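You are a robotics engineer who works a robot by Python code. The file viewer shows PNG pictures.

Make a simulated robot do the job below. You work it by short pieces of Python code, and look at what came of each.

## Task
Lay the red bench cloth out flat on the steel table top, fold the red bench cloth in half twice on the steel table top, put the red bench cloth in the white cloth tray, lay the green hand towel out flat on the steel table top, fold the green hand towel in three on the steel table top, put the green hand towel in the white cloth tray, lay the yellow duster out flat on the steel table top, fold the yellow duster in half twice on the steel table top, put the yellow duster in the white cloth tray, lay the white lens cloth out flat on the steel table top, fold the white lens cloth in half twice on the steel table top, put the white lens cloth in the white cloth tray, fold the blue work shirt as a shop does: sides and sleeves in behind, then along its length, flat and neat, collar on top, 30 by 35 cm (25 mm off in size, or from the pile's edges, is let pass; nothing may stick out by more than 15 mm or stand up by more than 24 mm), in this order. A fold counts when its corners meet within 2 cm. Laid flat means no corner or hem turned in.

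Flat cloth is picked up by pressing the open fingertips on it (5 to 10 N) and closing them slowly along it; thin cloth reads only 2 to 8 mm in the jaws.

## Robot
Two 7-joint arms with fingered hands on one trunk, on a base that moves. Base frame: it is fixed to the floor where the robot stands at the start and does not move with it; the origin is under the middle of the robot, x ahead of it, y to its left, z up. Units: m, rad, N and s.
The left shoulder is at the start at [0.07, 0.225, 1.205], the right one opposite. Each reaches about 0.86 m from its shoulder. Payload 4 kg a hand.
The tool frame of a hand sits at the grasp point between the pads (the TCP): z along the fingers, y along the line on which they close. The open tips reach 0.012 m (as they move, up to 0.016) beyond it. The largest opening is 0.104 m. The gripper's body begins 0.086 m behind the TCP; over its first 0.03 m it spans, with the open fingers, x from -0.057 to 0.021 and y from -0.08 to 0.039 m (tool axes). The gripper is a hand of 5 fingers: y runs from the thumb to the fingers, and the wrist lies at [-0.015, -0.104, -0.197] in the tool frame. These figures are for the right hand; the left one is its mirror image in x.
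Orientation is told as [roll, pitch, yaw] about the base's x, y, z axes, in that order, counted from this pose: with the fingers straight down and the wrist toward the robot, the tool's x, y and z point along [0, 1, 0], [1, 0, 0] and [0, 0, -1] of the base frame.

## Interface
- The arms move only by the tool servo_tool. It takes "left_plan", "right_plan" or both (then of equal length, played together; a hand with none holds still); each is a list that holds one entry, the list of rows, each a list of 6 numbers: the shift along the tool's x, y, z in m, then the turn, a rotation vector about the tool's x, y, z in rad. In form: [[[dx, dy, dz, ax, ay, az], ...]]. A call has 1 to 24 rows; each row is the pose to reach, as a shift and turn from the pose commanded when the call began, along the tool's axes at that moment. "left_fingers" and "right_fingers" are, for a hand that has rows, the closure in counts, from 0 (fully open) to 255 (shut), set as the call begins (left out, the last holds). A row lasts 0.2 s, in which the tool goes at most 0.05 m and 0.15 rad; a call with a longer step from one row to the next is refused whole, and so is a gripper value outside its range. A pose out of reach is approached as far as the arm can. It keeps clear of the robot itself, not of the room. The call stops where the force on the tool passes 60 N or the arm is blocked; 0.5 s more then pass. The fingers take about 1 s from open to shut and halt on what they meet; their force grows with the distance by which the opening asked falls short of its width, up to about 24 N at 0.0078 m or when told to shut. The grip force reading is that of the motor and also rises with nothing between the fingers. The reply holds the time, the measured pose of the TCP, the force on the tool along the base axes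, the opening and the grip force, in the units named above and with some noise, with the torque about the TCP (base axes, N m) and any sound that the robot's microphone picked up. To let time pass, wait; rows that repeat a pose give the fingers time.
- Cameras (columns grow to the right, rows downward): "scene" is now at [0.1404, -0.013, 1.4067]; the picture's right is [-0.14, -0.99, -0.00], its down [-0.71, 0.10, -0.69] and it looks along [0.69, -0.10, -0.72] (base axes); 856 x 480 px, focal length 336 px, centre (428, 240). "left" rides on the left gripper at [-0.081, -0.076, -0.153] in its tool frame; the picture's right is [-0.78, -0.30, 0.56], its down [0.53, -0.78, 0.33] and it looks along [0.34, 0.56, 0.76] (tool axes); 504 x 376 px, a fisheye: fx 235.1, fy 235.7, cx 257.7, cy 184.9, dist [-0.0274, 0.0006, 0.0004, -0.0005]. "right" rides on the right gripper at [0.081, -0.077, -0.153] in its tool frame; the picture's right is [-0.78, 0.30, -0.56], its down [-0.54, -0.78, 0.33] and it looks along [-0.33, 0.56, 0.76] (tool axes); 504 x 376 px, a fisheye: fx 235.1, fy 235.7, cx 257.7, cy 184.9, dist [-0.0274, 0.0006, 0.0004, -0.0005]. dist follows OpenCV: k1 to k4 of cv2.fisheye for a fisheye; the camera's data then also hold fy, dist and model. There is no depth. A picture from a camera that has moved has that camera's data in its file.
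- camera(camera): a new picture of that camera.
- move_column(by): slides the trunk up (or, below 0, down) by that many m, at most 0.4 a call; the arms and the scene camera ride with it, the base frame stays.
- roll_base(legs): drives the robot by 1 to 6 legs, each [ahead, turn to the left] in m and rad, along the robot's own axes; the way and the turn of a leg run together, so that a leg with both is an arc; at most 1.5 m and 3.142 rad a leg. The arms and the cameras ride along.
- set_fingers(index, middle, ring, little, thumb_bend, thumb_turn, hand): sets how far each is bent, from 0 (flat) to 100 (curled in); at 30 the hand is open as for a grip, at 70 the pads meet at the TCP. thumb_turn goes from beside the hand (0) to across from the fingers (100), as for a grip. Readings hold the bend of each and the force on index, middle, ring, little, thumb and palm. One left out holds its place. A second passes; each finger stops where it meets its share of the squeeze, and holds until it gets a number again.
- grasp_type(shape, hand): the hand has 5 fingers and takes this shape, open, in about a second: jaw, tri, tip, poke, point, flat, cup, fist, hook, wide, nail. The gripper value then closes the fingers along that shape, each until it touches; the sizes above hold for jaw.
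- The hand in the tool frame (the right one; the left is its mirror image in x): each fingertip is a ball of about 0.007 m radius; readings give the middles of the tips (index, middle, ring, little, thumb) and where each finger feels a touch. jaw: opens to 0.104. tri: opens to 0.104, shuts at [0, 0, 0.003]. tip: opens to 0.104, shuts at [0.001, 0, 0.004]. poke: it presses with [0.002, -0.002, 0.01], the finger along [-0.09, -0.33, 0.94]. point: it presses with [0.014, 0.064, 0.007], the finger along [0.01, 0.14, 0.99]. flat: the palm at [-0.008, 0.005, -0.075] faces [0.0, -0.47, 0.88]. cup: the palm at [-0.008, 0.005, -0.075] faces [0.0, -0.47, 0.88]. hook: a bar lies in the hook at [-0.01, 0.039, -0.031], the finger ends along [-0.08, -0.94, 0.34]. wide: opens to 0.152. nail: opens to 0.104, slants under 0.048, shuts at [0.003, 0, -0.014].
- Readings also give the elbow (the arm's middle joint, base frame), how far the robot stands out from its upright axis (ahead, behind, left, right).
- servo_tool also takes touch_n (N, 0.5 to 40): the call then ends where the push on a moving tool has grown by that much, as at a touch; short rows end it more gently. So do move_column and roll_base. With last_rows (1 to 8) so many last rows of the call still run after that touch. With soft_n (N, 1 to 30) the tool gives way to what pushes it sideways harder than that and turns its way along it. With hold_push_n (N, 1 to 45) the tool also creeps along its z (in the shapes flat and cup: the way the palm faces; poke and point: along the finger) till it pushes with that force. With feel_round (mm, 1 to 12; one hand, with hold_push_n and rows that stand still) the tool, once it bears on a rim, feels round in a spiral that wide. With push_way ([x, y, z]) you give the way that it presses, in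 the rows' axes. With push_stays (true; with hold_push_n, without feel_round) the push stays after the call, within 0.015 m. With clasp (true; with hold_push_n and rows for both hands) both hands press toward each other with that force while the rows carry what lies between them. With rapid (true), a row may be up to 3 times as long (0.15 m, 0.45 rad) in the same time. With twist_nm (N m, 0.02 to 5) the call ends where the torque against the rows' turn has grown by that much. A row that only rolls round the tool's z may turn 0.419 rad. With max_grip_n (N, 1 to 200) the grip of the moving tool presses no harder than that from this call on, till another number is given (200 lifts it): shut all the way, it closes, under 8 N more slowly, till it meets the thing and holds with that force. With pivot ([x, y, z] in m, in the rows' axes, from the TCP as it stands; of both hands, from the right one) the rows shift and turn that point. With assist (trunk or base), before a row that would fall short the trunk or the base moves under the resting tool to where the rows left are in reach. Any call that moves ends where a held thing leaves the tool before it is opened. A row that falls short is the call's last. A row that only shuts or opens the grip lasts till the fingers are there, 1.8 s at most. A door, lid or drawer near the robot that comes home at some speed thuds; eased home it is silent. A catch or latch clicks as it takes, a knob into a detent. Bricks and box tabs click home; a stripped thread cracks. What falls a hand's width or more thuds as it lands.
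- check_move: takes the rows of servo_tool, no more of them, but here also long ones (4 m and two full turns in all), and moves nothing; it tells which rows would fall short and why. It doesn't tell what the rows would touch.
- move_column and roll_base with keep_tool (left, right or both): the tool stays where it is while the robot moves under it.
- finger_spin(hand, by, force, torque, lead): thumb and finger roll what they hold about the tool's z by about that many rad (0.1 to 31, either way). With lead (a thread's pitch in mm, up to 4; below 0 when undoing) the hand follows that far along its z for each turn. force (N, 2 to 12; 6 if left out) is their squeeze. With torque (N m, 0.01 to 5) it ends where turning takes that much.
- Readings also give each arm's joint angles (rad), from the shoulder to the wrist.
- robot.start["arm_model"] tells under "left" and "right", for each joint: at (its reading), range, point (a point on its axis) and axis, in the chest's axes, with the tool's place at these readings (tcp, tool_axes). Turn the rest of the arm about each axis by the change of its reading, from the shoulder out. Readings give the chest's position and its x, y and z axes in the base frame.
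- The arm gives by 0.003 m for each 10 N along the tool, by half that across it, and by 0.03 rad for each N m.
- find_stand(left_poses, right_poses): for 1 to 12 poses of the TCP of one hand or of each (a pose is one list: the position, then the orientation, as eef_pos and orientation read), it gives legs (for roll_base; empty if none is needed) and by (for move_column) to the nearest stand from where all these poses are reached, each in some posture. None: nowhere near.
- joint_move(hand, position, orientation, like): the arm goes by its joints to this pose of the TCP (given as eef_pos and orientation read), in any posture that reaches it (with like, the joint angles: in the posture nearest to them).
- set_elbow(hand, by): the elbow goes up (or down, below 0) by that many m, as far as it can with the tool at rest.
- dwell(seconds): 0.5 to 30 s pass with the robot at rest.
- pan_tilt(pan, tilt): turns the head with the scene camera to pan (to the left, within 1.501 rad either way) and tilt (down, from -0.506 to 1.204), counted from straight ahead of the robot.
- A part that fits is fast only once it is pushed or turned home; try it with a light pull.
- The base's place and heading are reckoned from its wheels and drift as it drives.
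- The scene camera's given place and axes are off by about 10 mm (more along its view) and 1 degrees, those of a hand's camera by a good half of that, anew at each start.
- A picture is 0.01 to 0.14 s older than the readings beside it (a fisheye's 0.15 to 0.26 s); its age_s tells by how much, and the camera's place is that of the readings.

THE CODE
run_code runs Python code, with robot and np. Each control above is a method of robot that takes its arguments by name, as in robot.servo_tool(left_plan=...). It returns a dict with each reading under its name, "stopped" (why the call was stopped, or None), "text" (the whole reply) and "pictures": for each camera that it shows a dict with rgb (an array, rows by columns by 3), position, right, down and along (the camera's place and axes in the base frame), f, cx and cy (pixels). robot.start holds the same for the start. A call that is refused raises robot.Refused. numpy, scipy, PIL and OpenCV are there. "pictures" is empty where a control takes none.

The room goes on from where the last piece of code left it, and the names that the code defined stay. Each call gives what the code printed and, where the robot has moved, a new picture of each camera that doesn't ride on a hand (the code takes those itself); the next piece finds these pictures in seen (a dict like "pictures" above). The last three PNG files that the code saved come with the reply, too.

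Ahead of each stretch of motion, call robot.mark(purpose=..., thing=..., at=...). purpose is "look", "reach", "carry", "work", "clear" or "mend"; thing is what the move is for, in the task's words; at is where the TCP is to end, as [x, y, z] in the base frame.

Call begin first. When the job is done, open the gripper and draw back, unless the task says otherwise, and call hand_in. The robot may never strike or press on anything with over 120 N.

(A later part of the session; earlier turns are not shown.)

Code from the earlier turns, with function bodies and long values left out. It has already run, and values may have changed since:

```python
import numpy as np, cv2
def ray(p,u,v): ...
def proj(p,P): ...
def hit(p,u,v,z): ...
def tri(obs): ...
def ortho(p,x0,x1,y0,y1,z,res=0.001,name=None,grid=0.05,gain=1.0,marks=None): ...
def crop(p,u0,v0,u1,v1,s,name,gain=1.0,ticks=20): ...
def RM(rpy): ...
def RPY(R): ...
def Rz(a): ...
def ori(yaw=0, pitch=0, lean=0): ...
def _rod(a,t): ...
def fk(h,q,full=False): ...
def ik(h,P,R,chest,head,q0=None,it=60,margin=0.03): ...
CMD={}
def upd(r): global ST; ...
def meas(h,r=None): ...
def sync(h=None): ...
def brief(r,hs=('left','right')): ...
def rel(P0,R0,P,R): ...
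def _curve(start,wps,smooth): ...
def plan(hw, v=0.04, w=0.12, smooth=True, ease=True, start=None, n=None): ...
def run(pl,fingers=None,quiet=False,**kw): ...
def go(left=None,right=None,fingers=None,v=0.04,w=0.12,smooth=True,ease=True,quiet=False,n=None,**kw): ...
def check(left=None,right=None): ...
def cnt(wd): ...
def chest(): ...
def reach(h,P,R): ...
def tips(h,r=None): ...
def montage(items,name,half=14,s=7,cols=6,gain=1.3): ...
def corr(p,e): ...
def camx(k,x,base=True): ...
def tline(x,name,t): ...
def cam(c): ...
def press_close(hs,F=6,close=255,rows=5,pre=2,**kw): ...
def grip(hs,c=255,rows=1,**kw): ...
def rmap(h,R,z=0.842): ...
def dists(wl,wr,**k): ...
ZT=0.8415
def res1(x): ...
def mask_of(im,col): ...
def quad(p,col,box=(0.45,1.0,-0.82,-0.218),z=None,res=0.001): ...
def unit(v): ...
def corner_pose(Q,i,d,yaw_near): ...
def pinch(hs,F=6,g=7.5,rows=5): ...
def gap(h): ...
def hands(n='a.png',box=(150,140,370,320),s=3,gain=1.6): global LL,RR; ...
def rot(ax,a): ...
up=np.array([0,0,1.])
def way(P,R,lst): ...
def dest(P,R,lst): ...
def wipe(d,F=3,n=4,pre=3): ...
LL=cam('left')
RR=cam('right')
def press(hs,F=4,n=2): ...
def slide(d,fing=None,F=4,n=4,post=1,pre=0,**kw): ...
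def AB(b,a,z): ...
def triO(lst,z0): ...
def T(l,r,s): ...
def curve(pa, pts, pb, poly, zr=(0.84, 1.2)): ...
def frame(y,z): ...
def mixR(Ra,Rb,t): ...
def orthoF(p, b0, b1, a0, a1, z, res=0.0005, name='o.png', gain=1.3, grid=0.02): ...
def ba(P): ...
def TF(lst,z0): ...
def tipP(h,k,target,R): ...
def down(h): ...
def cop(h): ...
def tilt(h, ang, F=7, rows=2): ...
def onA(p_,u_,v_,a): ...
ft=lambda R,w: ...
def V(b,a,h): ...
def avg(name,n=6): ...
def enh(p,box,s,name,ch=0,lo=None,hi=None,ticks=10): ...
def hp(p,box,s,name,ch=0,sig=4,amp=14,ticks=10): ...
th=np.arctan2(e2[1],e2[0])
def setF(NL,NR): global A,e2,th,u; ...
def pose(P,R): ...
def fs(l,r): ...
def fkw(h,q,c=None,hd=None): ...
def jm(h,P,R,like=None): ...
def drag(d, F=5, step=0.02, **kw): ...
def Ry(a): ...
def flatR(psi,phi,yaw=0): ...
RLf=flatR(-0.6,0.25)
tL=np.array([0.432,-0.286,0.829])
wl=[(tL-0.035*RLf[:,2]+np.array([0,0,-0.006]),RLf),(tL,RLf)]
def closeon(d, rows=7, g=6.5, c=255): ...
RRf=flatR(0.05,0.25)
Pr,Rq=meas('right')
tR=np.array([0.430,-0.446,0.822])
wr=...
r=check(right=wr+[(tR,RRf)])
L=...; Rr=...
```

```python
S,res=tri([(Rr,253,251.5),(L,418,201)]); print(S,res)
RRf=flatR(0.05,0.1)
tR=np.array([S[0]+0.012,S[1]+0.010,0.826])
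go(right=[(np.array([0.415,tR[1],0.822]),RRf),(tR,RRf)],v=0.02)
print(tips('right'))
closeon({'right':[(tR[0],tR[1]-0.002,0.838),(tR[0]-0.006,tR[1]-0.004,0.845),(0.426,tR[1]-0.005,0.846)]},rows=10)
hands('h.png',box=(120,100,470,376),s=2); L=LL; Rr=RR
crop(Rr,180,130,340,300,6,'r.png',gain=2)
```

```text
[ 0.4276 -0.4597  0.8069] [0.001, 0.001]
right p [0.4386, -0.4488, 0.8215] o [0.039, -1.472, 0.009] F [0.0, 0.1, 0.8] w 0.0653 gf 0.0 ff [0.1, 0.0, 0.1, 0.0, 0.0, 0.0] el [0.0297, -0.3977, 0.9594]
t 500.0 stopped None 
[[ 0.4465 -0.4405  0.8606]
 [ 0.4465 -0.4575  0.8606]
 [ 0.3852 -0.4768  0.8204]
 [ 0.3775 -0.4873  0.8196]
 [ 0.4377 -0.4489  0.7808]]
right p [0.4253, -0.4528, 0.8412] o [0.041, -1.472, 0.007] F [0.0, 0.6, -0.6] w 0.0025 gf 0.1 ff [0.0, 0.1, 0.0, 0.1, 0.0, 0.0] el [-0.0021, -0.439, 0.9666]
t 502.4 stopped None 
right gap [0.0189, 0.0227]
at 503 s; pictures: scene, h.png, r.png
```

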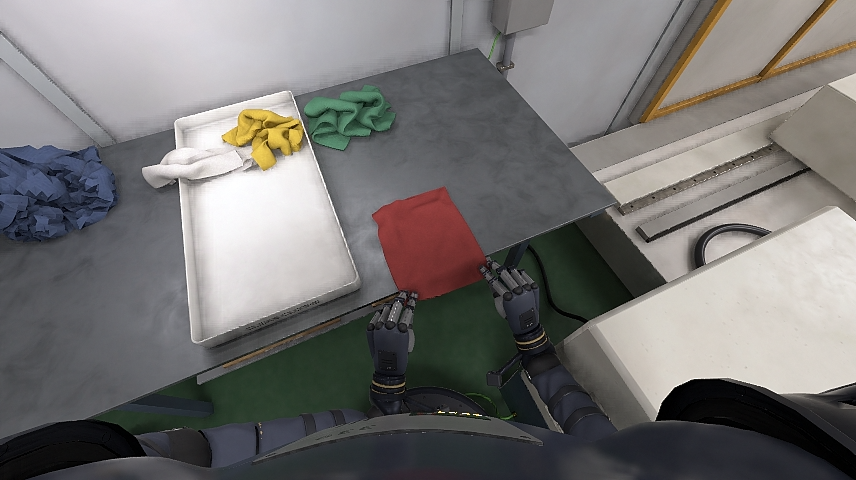

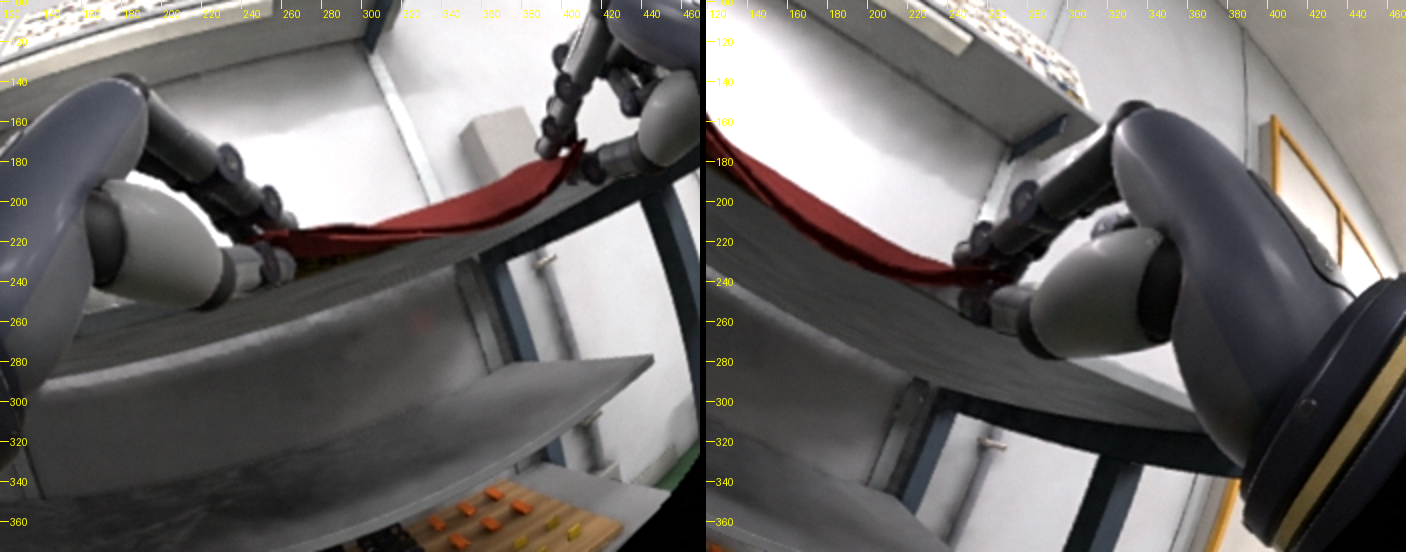

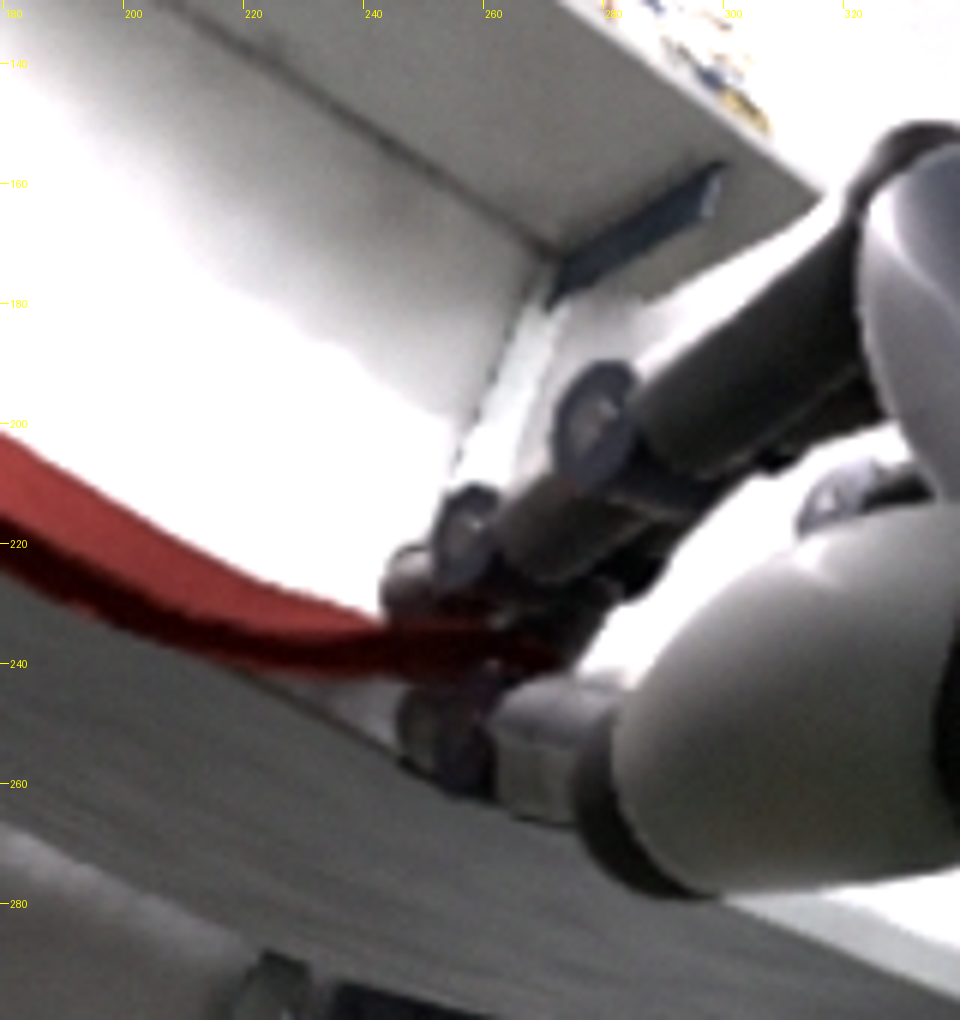

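```python
grip(['right'],255,rows=2,max_grip_n=6.5); print(gap('right'))
yL,yR=-0.2853,-0.456
def both(x,h,phi,dy=0,pl=-0.6,pr=0.05): return (np.array([x,yL+dy,ZT+h]),flatR(pl,phi)),(np.array([x-0.004,yR+dy,ZT+h]),flatR(pr,phi))
W=[both(0.44,0.06,0.45),both(0.48,0.15,0.75),both(0.53,0.23,0.95),both(0.545,0.275,1.0)]
wl=[w[0] for w in W]; wr=[w[1] for w in W]
r=check(left=wl,right=wr)
if 'fall short' not in r['text']:
    robot.mark(purpose='work',thing='red bench cloth',at=list(wl[-1][0]))
    go(left=wl,right=wr,v=0.03)
    print(gap('left'),gap('right'))
    hands('h.png',box=(0,0,504,376),s=2); L=LL; Rr=RR
    p=cam('scene'); crop(p,320,120,560,330,4,'s.png',gain=1.5)
```

```text
right p [0.4254, -0.4527, 0.8413] o [0.042, -1.473, 0.005] F [0.2, -0.4, 1.3] w 0.0 gf 6.9 ff [0.1, 0.0, 0.0, 0.0, 0.0, 0.0] el [-0.0021, -0.439, 0.9666]
t 503.8 stopped None 
[0.0147, 0.017]
every row is in reach
left fingertips at the last pose, as now bent (base frame): [[0.546, -0.295, 1.119], [0.553, -0.282, 1.11], [0.519, -0.228, 1.146], [0.519, -0.215, 1.143], [0.537, -0.288, 1.106]]
right fingertips at the last pose, as now bent (base frame): [[0.543, -0.448, 1.115], [0.547, -0.463, 1.115], [0.501, -0.483, 1.164], [0.499, -0.496, 1.168], [0.533, -0.456, 1.107]]
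left p [0.5451, -0.2844, 1.1147] o [-0.596, -0.572, -0.005] F [-0.5, 0.3, -0.6] w 0.0001 gf 6.0 ff [0.0, 0.1, 0.0, 0.0, 0.1, 0.1] el [0.4173, 0.095, 1.0172]
right p [0.5414, -0.4556, 1.1173] o [0.048, -0.572, -0.005] F [-0.4, -0.7, 0.5] w 0.0 gf 6.3 ff [0.0, 0.1, 0.0, 0.0, 0.1, 0.0] el [0.1486, -0.5837, 1.0135]
t 506.9 stopped None 
[0.0169, 0.0167] [0.0149, 0.018]
at 510 s; pictures: scene, s.png
```

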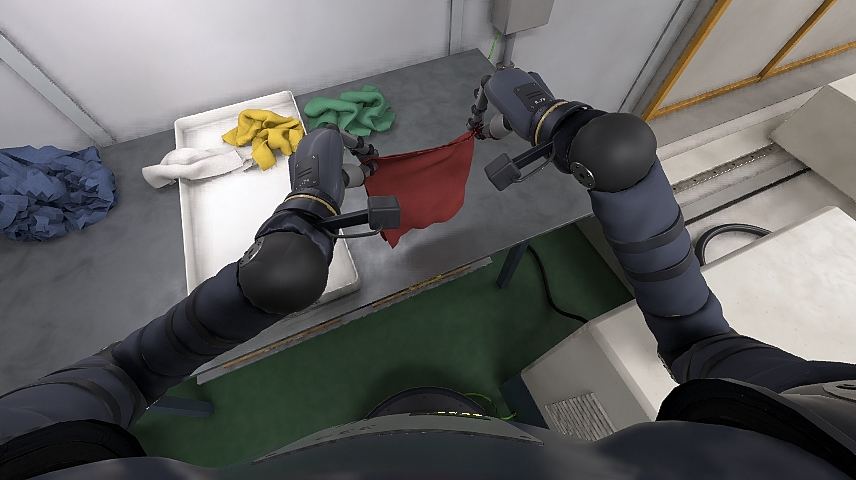

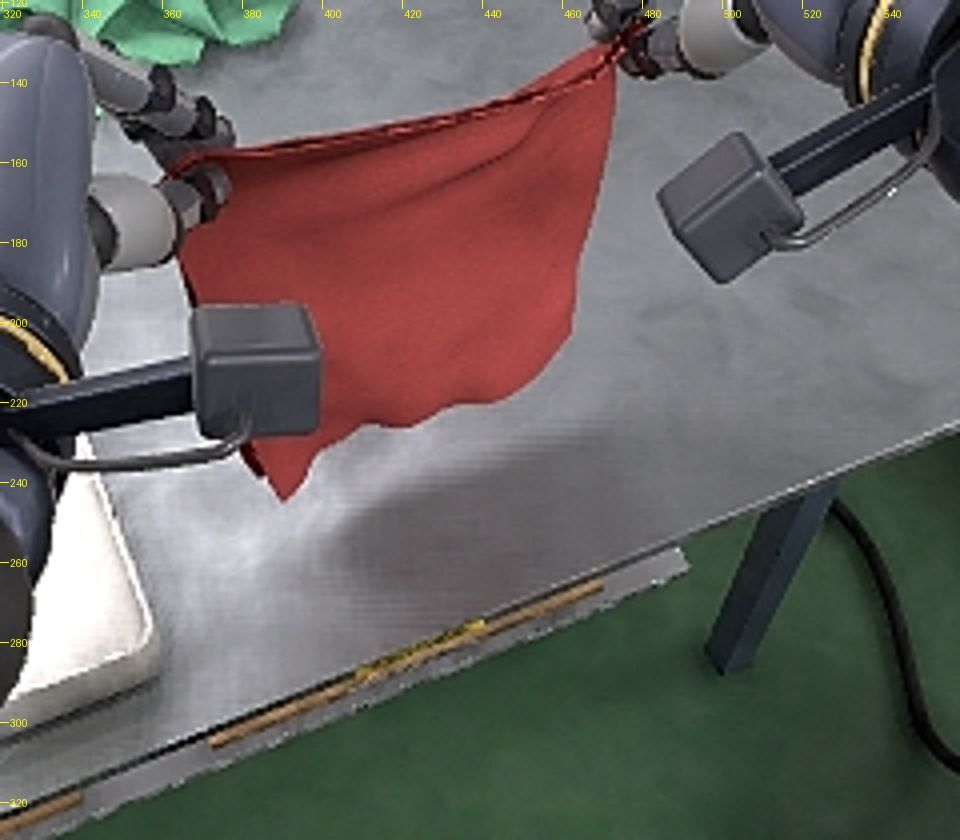

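```python
L=avg('left',2); Rr=avg('right',2); p=avg('scene',2)
crop(L,180,130,504,376,3,'l.png',gain=1.7); crop(Rr,20,110,340,376,3,'r.png',gain=1.7)
```

```text
at 510 s; pictures: l.png, r.png
```

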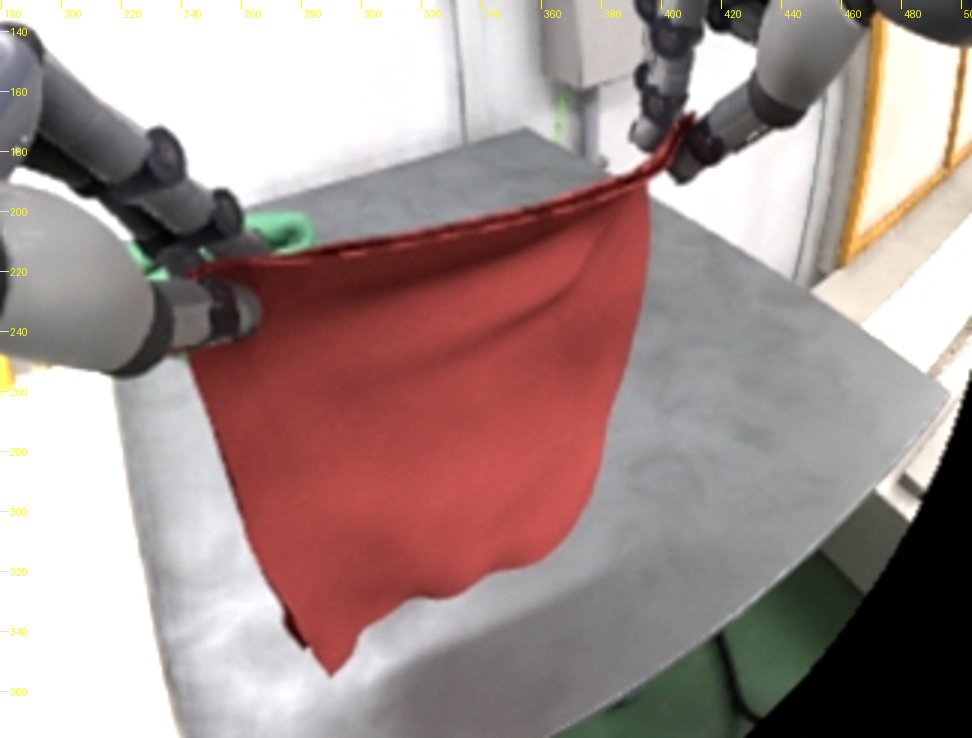

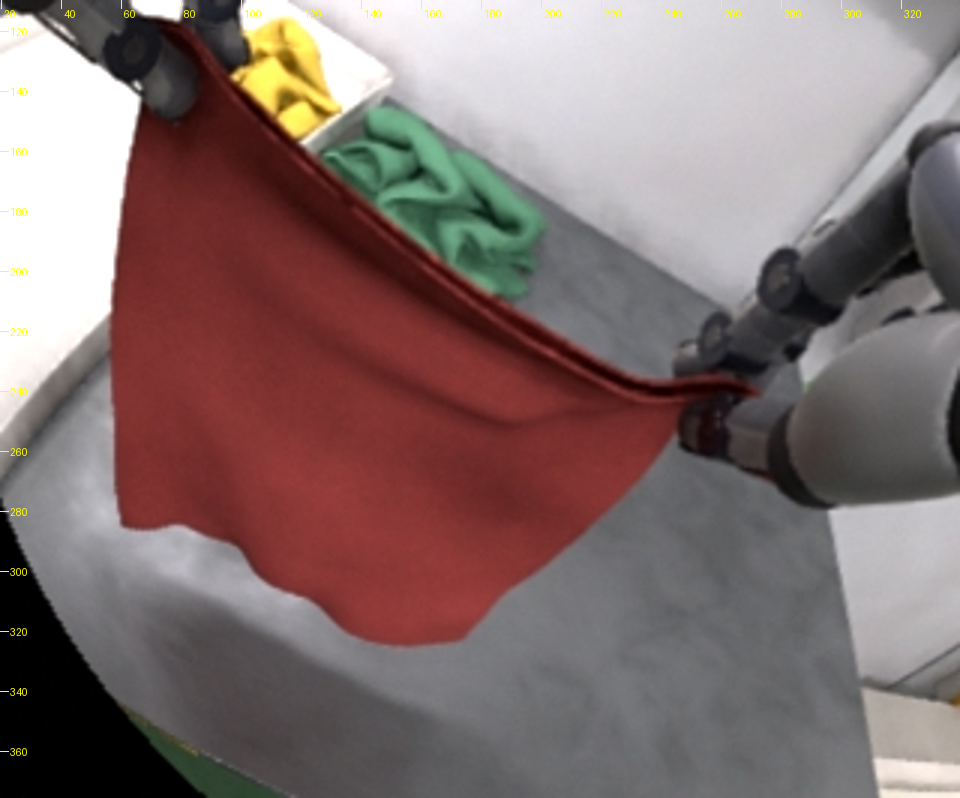

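```python
print(tri([(L,290,355),(Rr,60,285),(p,390.5,244.5)]), tri([(Rr,174,322),(L,378,290),(p,462,203)]))
W=[both(0.56,0.24,1.0),both(0.60,0.205,1.05),both(0.65,0.165,1.1),both(0.69,0.122,1.15)]
wl=[w[0] for w in W]; wr=[w[1] for w in W]
r=check(left=wl,right=wr)
if 'fall short' not in r['text']:
    go(left=wl,right=wr,v=0.022)
    print(gap('left'),gap('right'))
    L=avg('left',2); Rr=avg('right',2); p=avg('scene',2)
    crop(L,180,130,504,376,3,'l.png',gain=1.7); crop(Rr,20,110,340,376,3,'r.png',gain=1.7); crop(p,300,110,520,290,5,'s.png',gain=1.5)
```

```text
(array([ 0.527 , -0.2911,  0.8869]), [0.0034, 0.0039, 0.0063]) (array([ 0.5609, -0.4632,  0.8958]), [0.0023, 0.0018, 0.0017])
every row is in reach
left fingertips at the last pose, as now bent (base frame): [[0.691, -0.296, 0.966], [0.697, -0.282, 0.957], [0.669, -0.229, 0.997], [0.669, -0.216, 0.994], [0.681, -0.288, 0.955]]
right fingertips at the last pose, as now bent (base frame): [[0.687, -0.449, 0.962], [0.691, -0.464, 0.961], [0.655, -0.485, 1.022], [0.652, -0.497, 1.025], [0.677, -0.457, 0.955]]
left p [0.6906, -0.2872, 0.9631] o [-0.603, -0.423, -0.004] F [0.0, 0.3, -0.8] w 0.0001 gf 6.8 ff [0.1, 0.0, 0.0, 0.1, 0.0, 0.1] el [0.4228, 0.1277, 1.0301]
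right p [0.685, -0.4572, 0.9638] o [0.048, -0.426, 0.002] F [1.0, -0.1, -1.4] w 0.0 gf 6.4 ff [0.0, 0.0, 0.0, 0.0, 0.0, 0.0] el [0.2153, -0.5349, 1.0107]
t 512.9 stopped None 
[0.0156, 0.0149] [0.0149, 0.018]
at 513 s; pictures: scene, l.png, r.png, s.png
```

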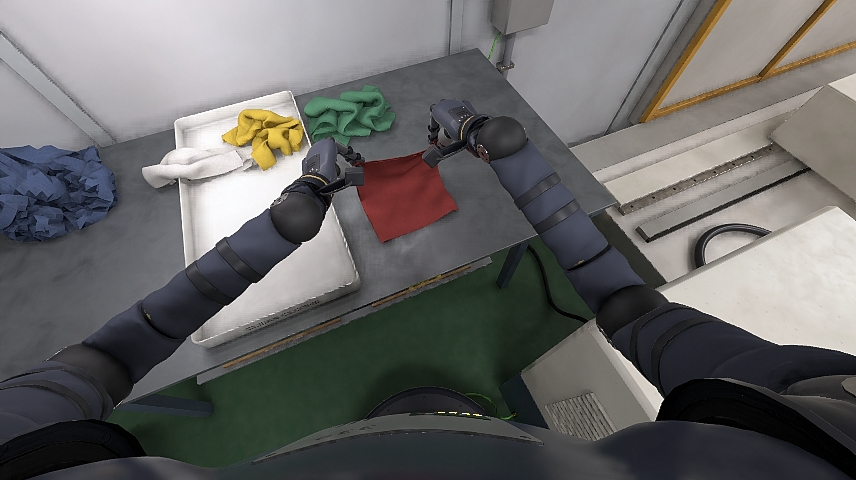

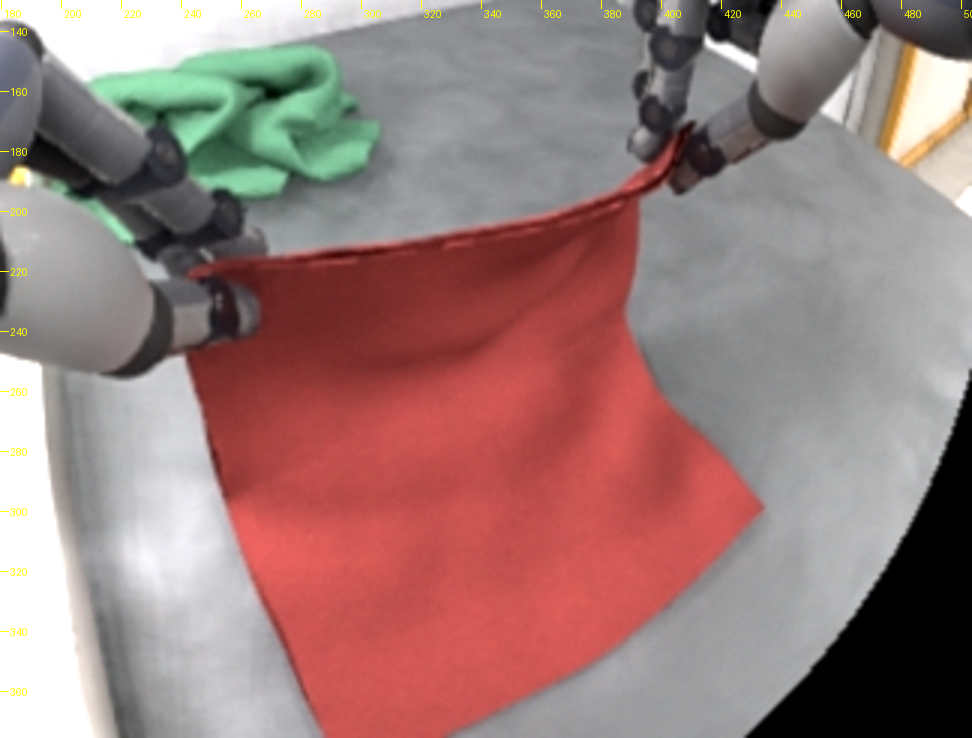

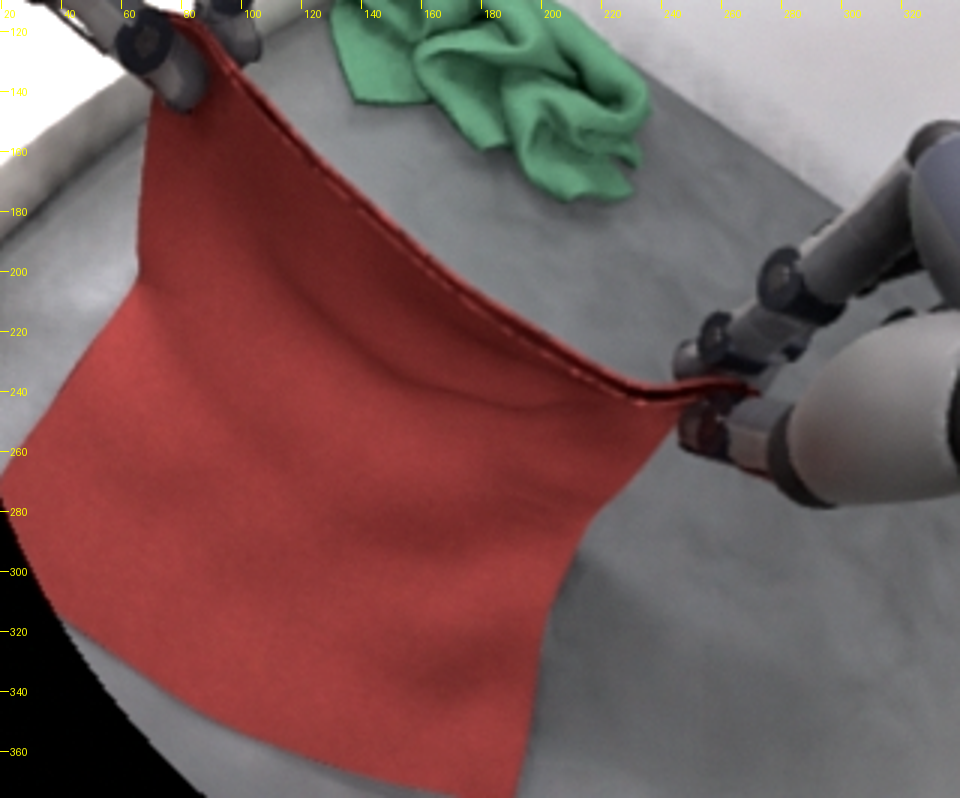

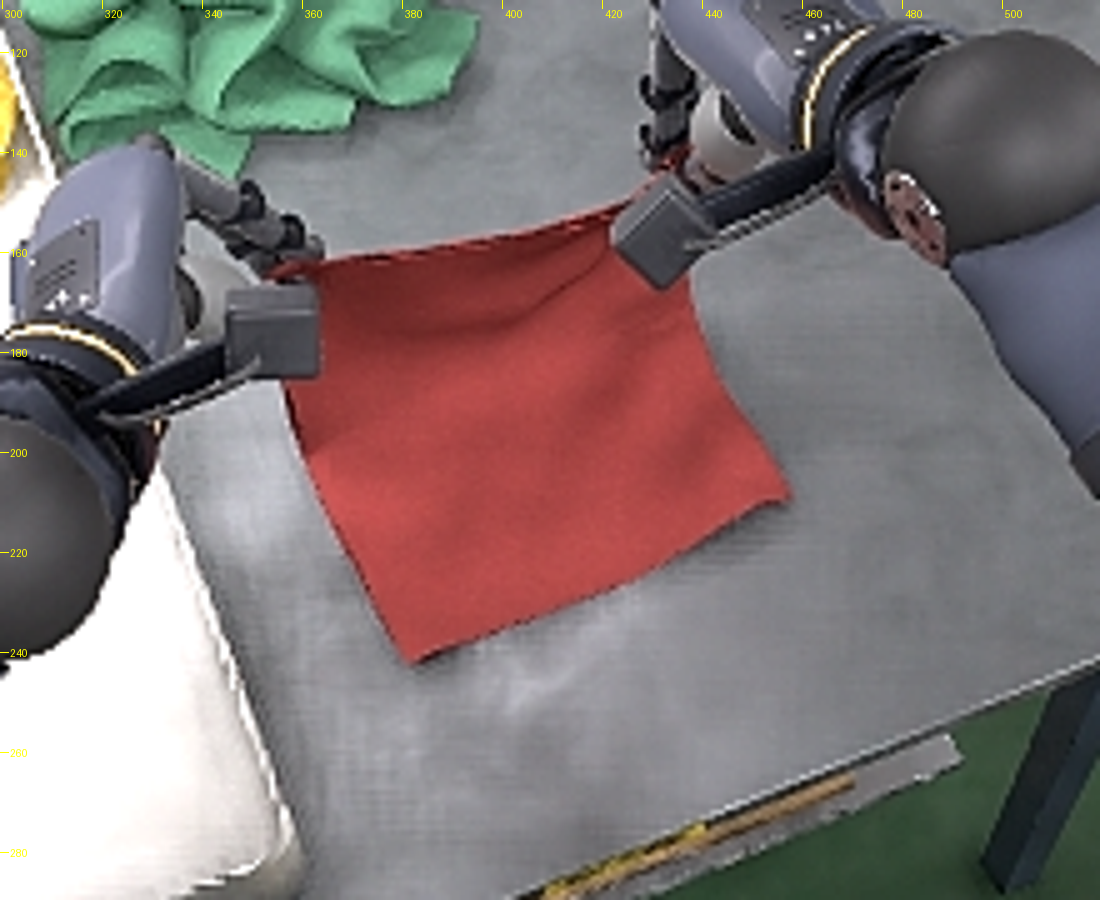

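```python
W=[both(0.705,0.116,1.15,dy=-0.025),both(0.725,0.106,1.15,dy=-0.048)]
wl=[w[0] for w in W]; wr=[w[1] for w in W]
r=check(left=wl,right=wr)
if 'fall short' not in r['text']:
    go(left=wl,right=wr,v=0.015)
    L=avg('left',2); Rr=avg('right',2); p=avg('scene',2)
    crop(L,180,130,504,376,3,'l.png',gain=1.7); crop(p,320,110,500,260,6,'s.png',gain=1.5)
    Q=quad(p,'red',box=(0.45,0.69,-0.6,-0.23)); print(Q)
```

```text
every row is in reach
left fingertips at the last pose, as now bent (base frame): [[0.726, -0.344, 0.95], [0.732, -0.331, 0.941], [0.704, -0.277, 0.981], [0.704, -0.264, 0.978], [0.717, -0.336, 0.939]]
right fingertips at the last pose, as now bent (base frame): [[0.721, -0.497, 0.946], [0.726, -0.513, 0.945], [0.69, -0.533, 1.006], [0.687, -0.545, 1.009], [0.711, -0.506, 0.939]]
left p [0.7237, -0.3342, 0.9467] o [-0.603, -0.423, -0.004] F [-1.0, 0.6, -0.2] w 0.0001 gf 7.0 ff [0.1, 0.0, 0.0, 0.0, 0.1, 0.0] el [0.4394, 0.0732, 1.027]
right p [0.7184, -0.5058, 0.9498] o [0.048, -0.424, 0.002] F [0.1, 0.2, -0.3] w 0.0 gf 6.9 ff [0.0, 0.1, 0.0, 0.0, 0.0, 0.0] el [0.2374, -0.5526, 1.033]
t 514.8 stopped None 
size 213 129 fill 0.79
[[ 0.69  -0.308]
 [ 0.605 -0.293]
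 [ 0.566 -0.477]
 [ 0.69  -0.515]]
at 515 s; pictures: scene, l.png, s.png
```

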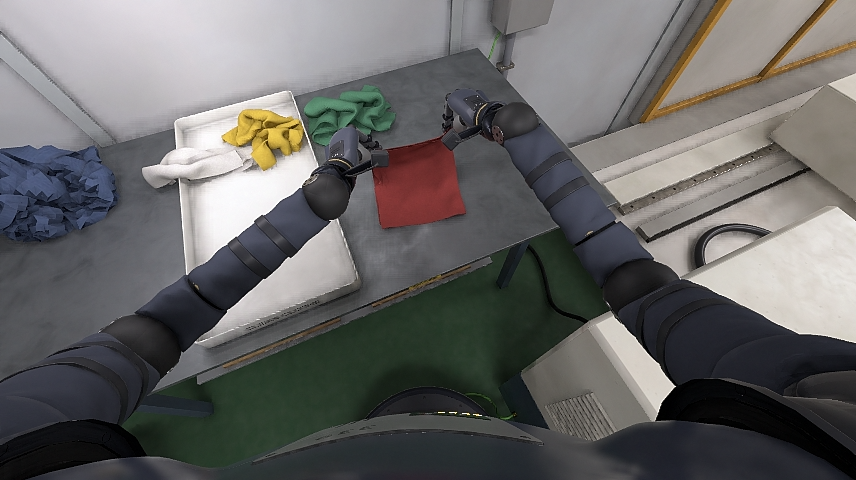

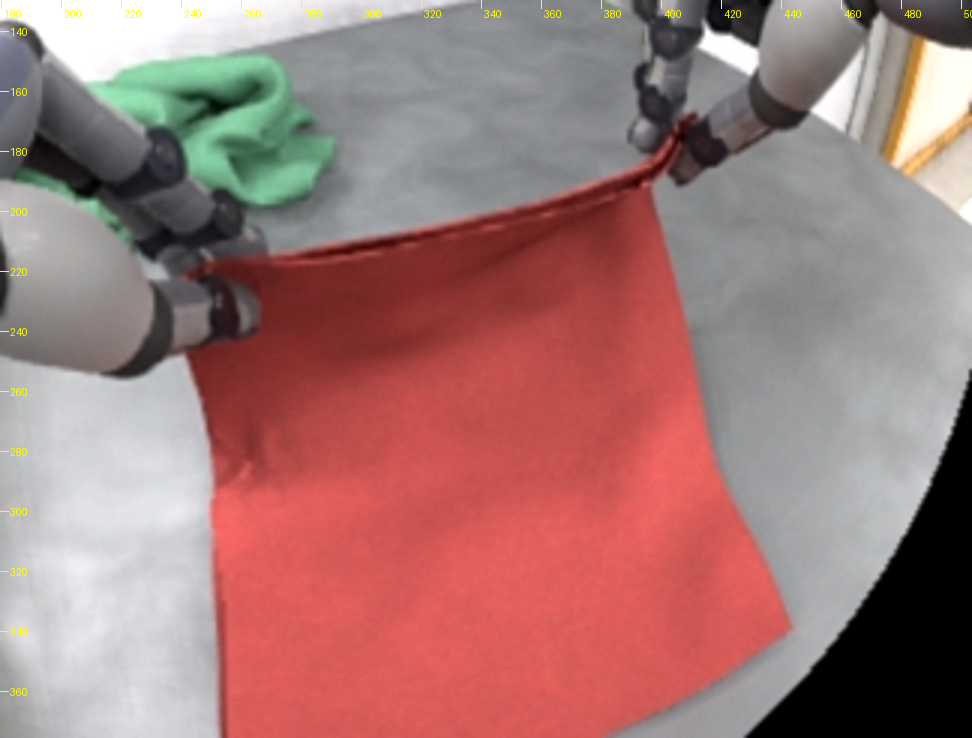

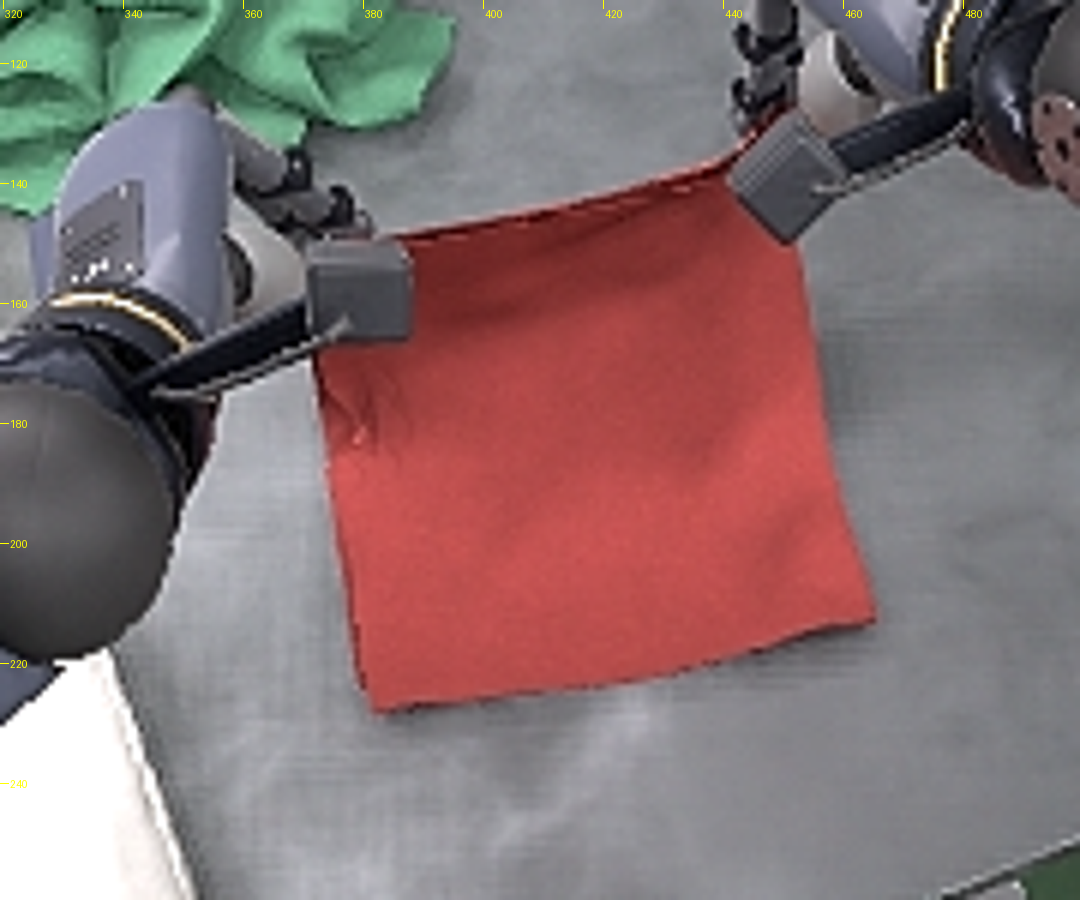

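```python
z=ZT+0.003
setF(hit(p,381.5,228,z),hit(p,465.3,213,z)); print(hit(L,444,339,z))
print(ba(meas('left')[0]),ba(meas('right')[0]))
aL,aR=-0.015,-0.184
def bothF(b,h,phi,pl=-0.6,pr=0.05,db=0): return (AB(b,aL,ZT+h),flatR(pl,phi,th)),(AB(b+db,aR,ZT+h),flatR(pr,phi,th))
W=[bothF(0.115,0.101,1.12,db=0.008),bothF(0.085,0.094,1.08),bothF(0.055,0.074,1.02),bothF(0.034,0.048,0.98)]
wl=[w[0] for w in W]; wr=[w[1] for w in W]
r=check(left=wl,right=wr)
if 'fall short' not in r['text']:
    go(left=wl,right=wr,v=0.018)
    L=avg('left',2); Rr=avg('right',2); p=avg('scene',2)
    crop(L,180,130,504,376,3,'l.png',gain=1.7); crop(Rr,20,110,340,376,3,'r.png',gain=1.7); crop(p,330,130,510,280,6,'s.png',gain=1.5)
```

```text
A [ 0.6052 -0.2918  0.8415] th -0.213 len 0.1888
[ 0.5619 -0.4765  0.8445]
[ 0.1247 -0.0164  0.1052] [ 0.1558 -0.1852  0.1083]
every row is in reach
left fingertips at the last pose, as now bent (base frame): [[0.634, -0.324, 0.892], [0.644, -0.313, 0.884], [0.621, -0.253, 0.919], [0.625, -0.241, 0.916], [0.628, -0.314, 0.88]]
right fingertips at the last pose, as now bent (base frame): [[0.604, -0.472, 0.888], [0.604, -0.488, 0.888], [0.555, -0.499, 0.942], [0.549, -0.51, 0.945], [0.592, -0.479, 0.879]]
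left p [0.635, -0.3123, 0.8878] o [-0.604, -0.586, -0.217] F [-0.6, 0.2, 1.4] w 0.0001 gf 6.3 ff [0.0, 0.0, 0.0, 0.0, 0.1, 0.0] el [0.3529, 0.1182, 0.9929]
right p [0.5991, -0.479, 0.8914] o [0.053, -0.593, -0.218] F [-0.1, 0.2, -0.5] w 0.0 gf 6.8 ff [0.0, 0.0, 0.0, 0.0, 0.0, 0.1] el [0.0939, -0.4816, 0.9628]
t 517.4 stopped None
at 517 s; pictures: scene, l.png, r.png, s.png
```

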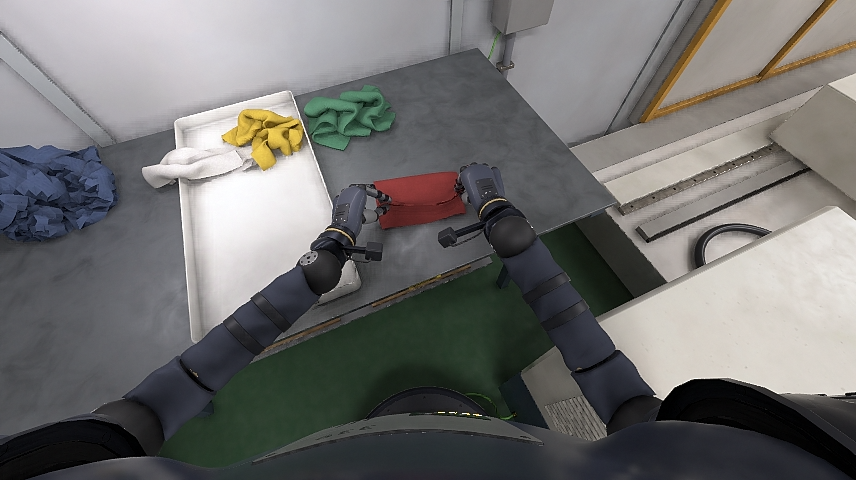

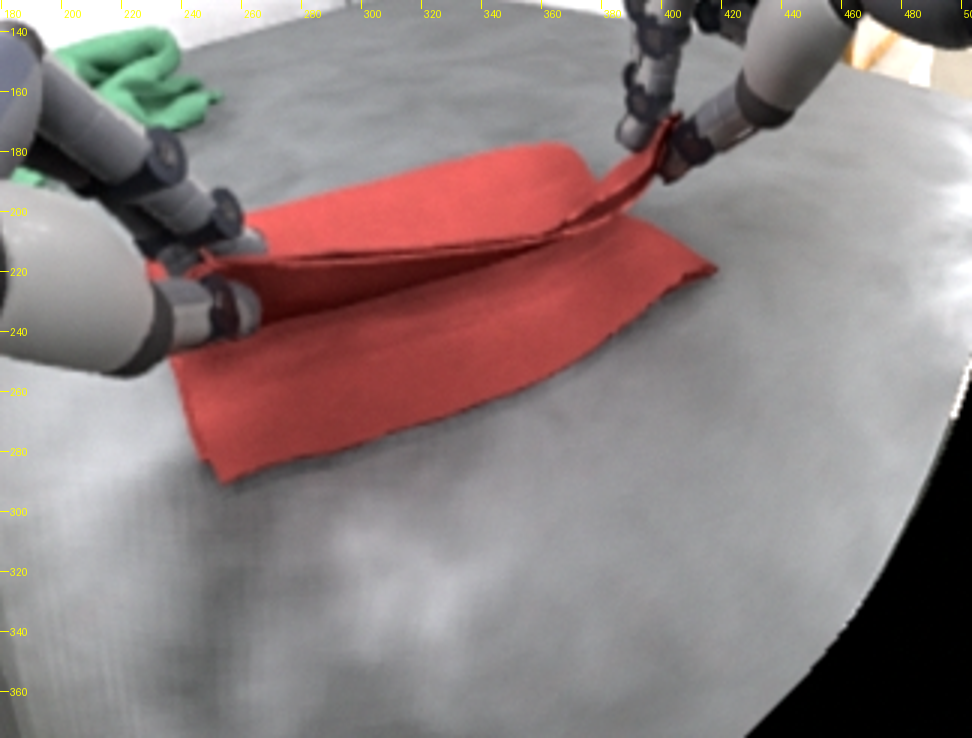

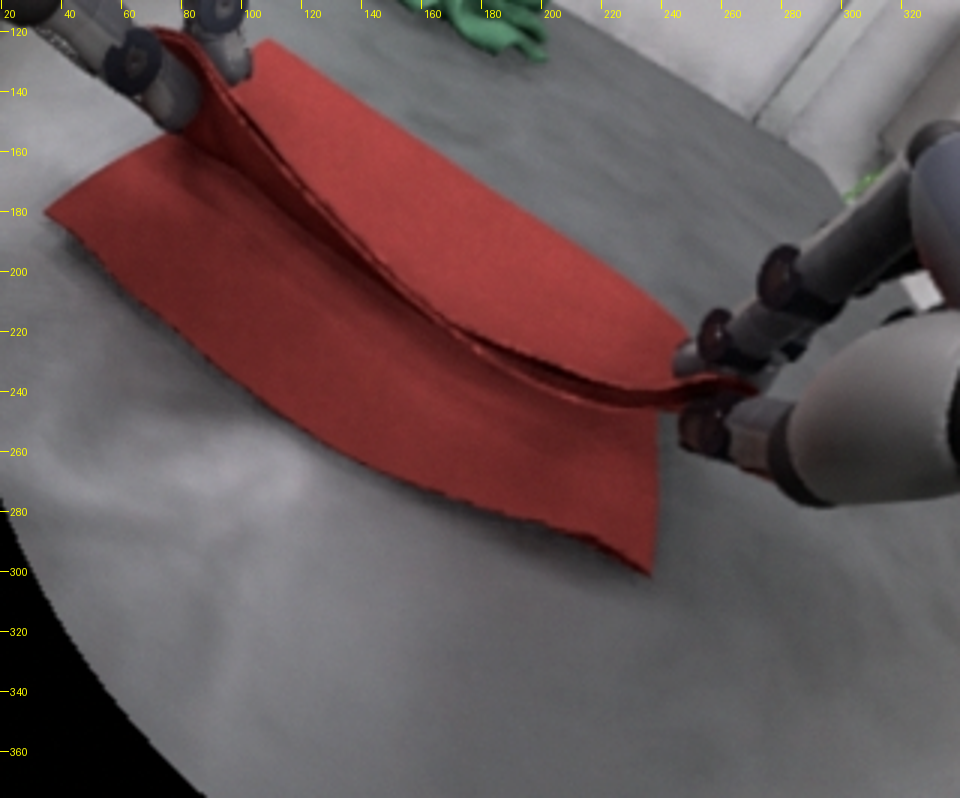

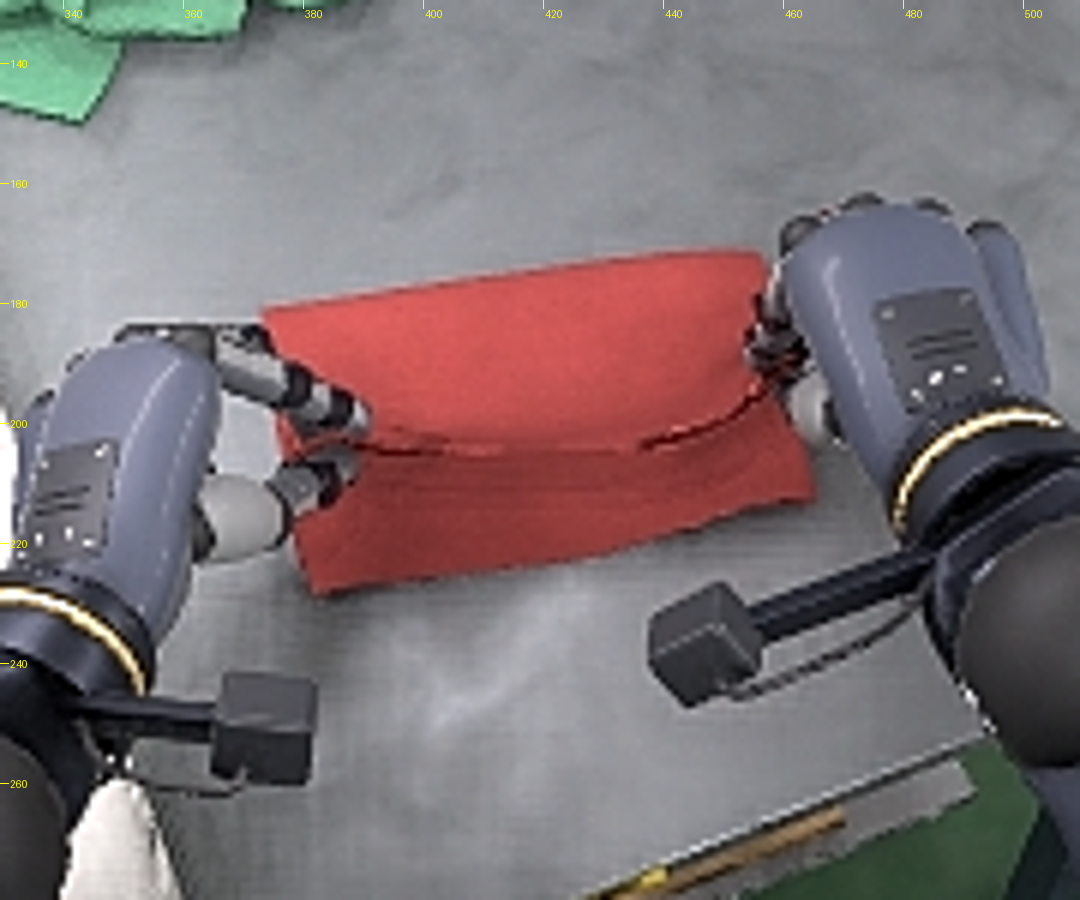

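```python
z=ZT+0.003
print('NL B',ba(hit(L,254,291,z)),'NL T',ba(hit(L,247,283,z-0.001)),ba(hit(p,381.5,229,z)),ba(hit(Rr,34.5,180,z)))
print('NR',[ (ba(x[0]),x[1]) for x in [tri([(L,419,219),(Rr,236.5,302),(p,465.3,212.5)])]])
print('apex L',ba(hit(p,373.5,181,ZT+0.009)),ba(hit(Rr,109,123,ZT+0.009)),'apex R',ba(hit(p,455,171.5,ZT+0.018)),ba(hit(L,366,177,ZT+0.018)))
print('tipL',[ (ba(x[0]),x[1]) for x in [tri([(L,243,219),(Rr,70,119)])]],'tipR',[ (ba(x[0]),x[1]) for x in [tri([(L,405,167),(Rr,272,241)])]])
print(ba(meas('left')[0]),ba(meas('right')[0]))
```

```text
NL B [-0.0068 -0.0009  0.003 ] NL T [0.0057 0.0025 0.002 ] [-0.0028  0.0002  0.003 ] [-0.0025 -0.0004  0.003 ]
NR [(array([-0.002 , -0.1898,  0.003 ]), [0.0021, 0.0008, 0.0028])]
apex L [0.13   0.0001 0.009 ] [0.14   0.0116 0.009 ] apex R [ 0.1102 -0.1921  0.018 ] [ 0.0991 -0.19    0.018 ]
tipL [(array([ 0.0205, -0.009 ,  0.0549]), [0.0008, 0.0008])] tipR [(array([ 0.0257, -0.19  ,  0.0536]), [0.0, 0.0])]
[ 0.0334 -0.0137  0.0463] [ 0.0336 -0.1843  0.0499]
at 517 s; pictures: none, as the robot has not moved
```

```python
aL,aR=-0.010,-0.184
W=[bothF(0.022,0.036,0.95),bothF(0.016,0.021,0.92)]
wl=[w[0] for w in W]; wr=[w[1] for w in W]
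go(left=wl,right=wr,v=0.01)
L=avg('left',2); Rr=avg('right',2); p=avg('scene',2)
crop(L,180,130,504,300,3,'l.png',gain=1.7); crop(Rr,20,110,340,330,3,'r.png',gain=1.7); crop(p,330,130,510,280,6,'s.png',gain=1.5)
```

```text
left p [0.6179, -0.3069, 0.8614] o [-0.602, -0.652, -0.213] F [0.0, -0.2, 0.3] w 0.0001 gf 7.0 ff [0.0, 0.0, 0.0, 0.0, 0.0, 0.0] el [0.297, 0.1018, 0.9739]
right p [0.5828, -0.4748, 0.8636] o [0.046, -0.652, -0.212] F [0.2, -0.5, 1.8] w 0.0 gf 6.4 ff [0.0, 0.0, 0.0, 0.2, 0.0, 0.0] el [0.0694, -0.4551, 0.9589]
t 518.9 stopped None
at 519 s; pictures: scene, l.png, r.png, s.png
```

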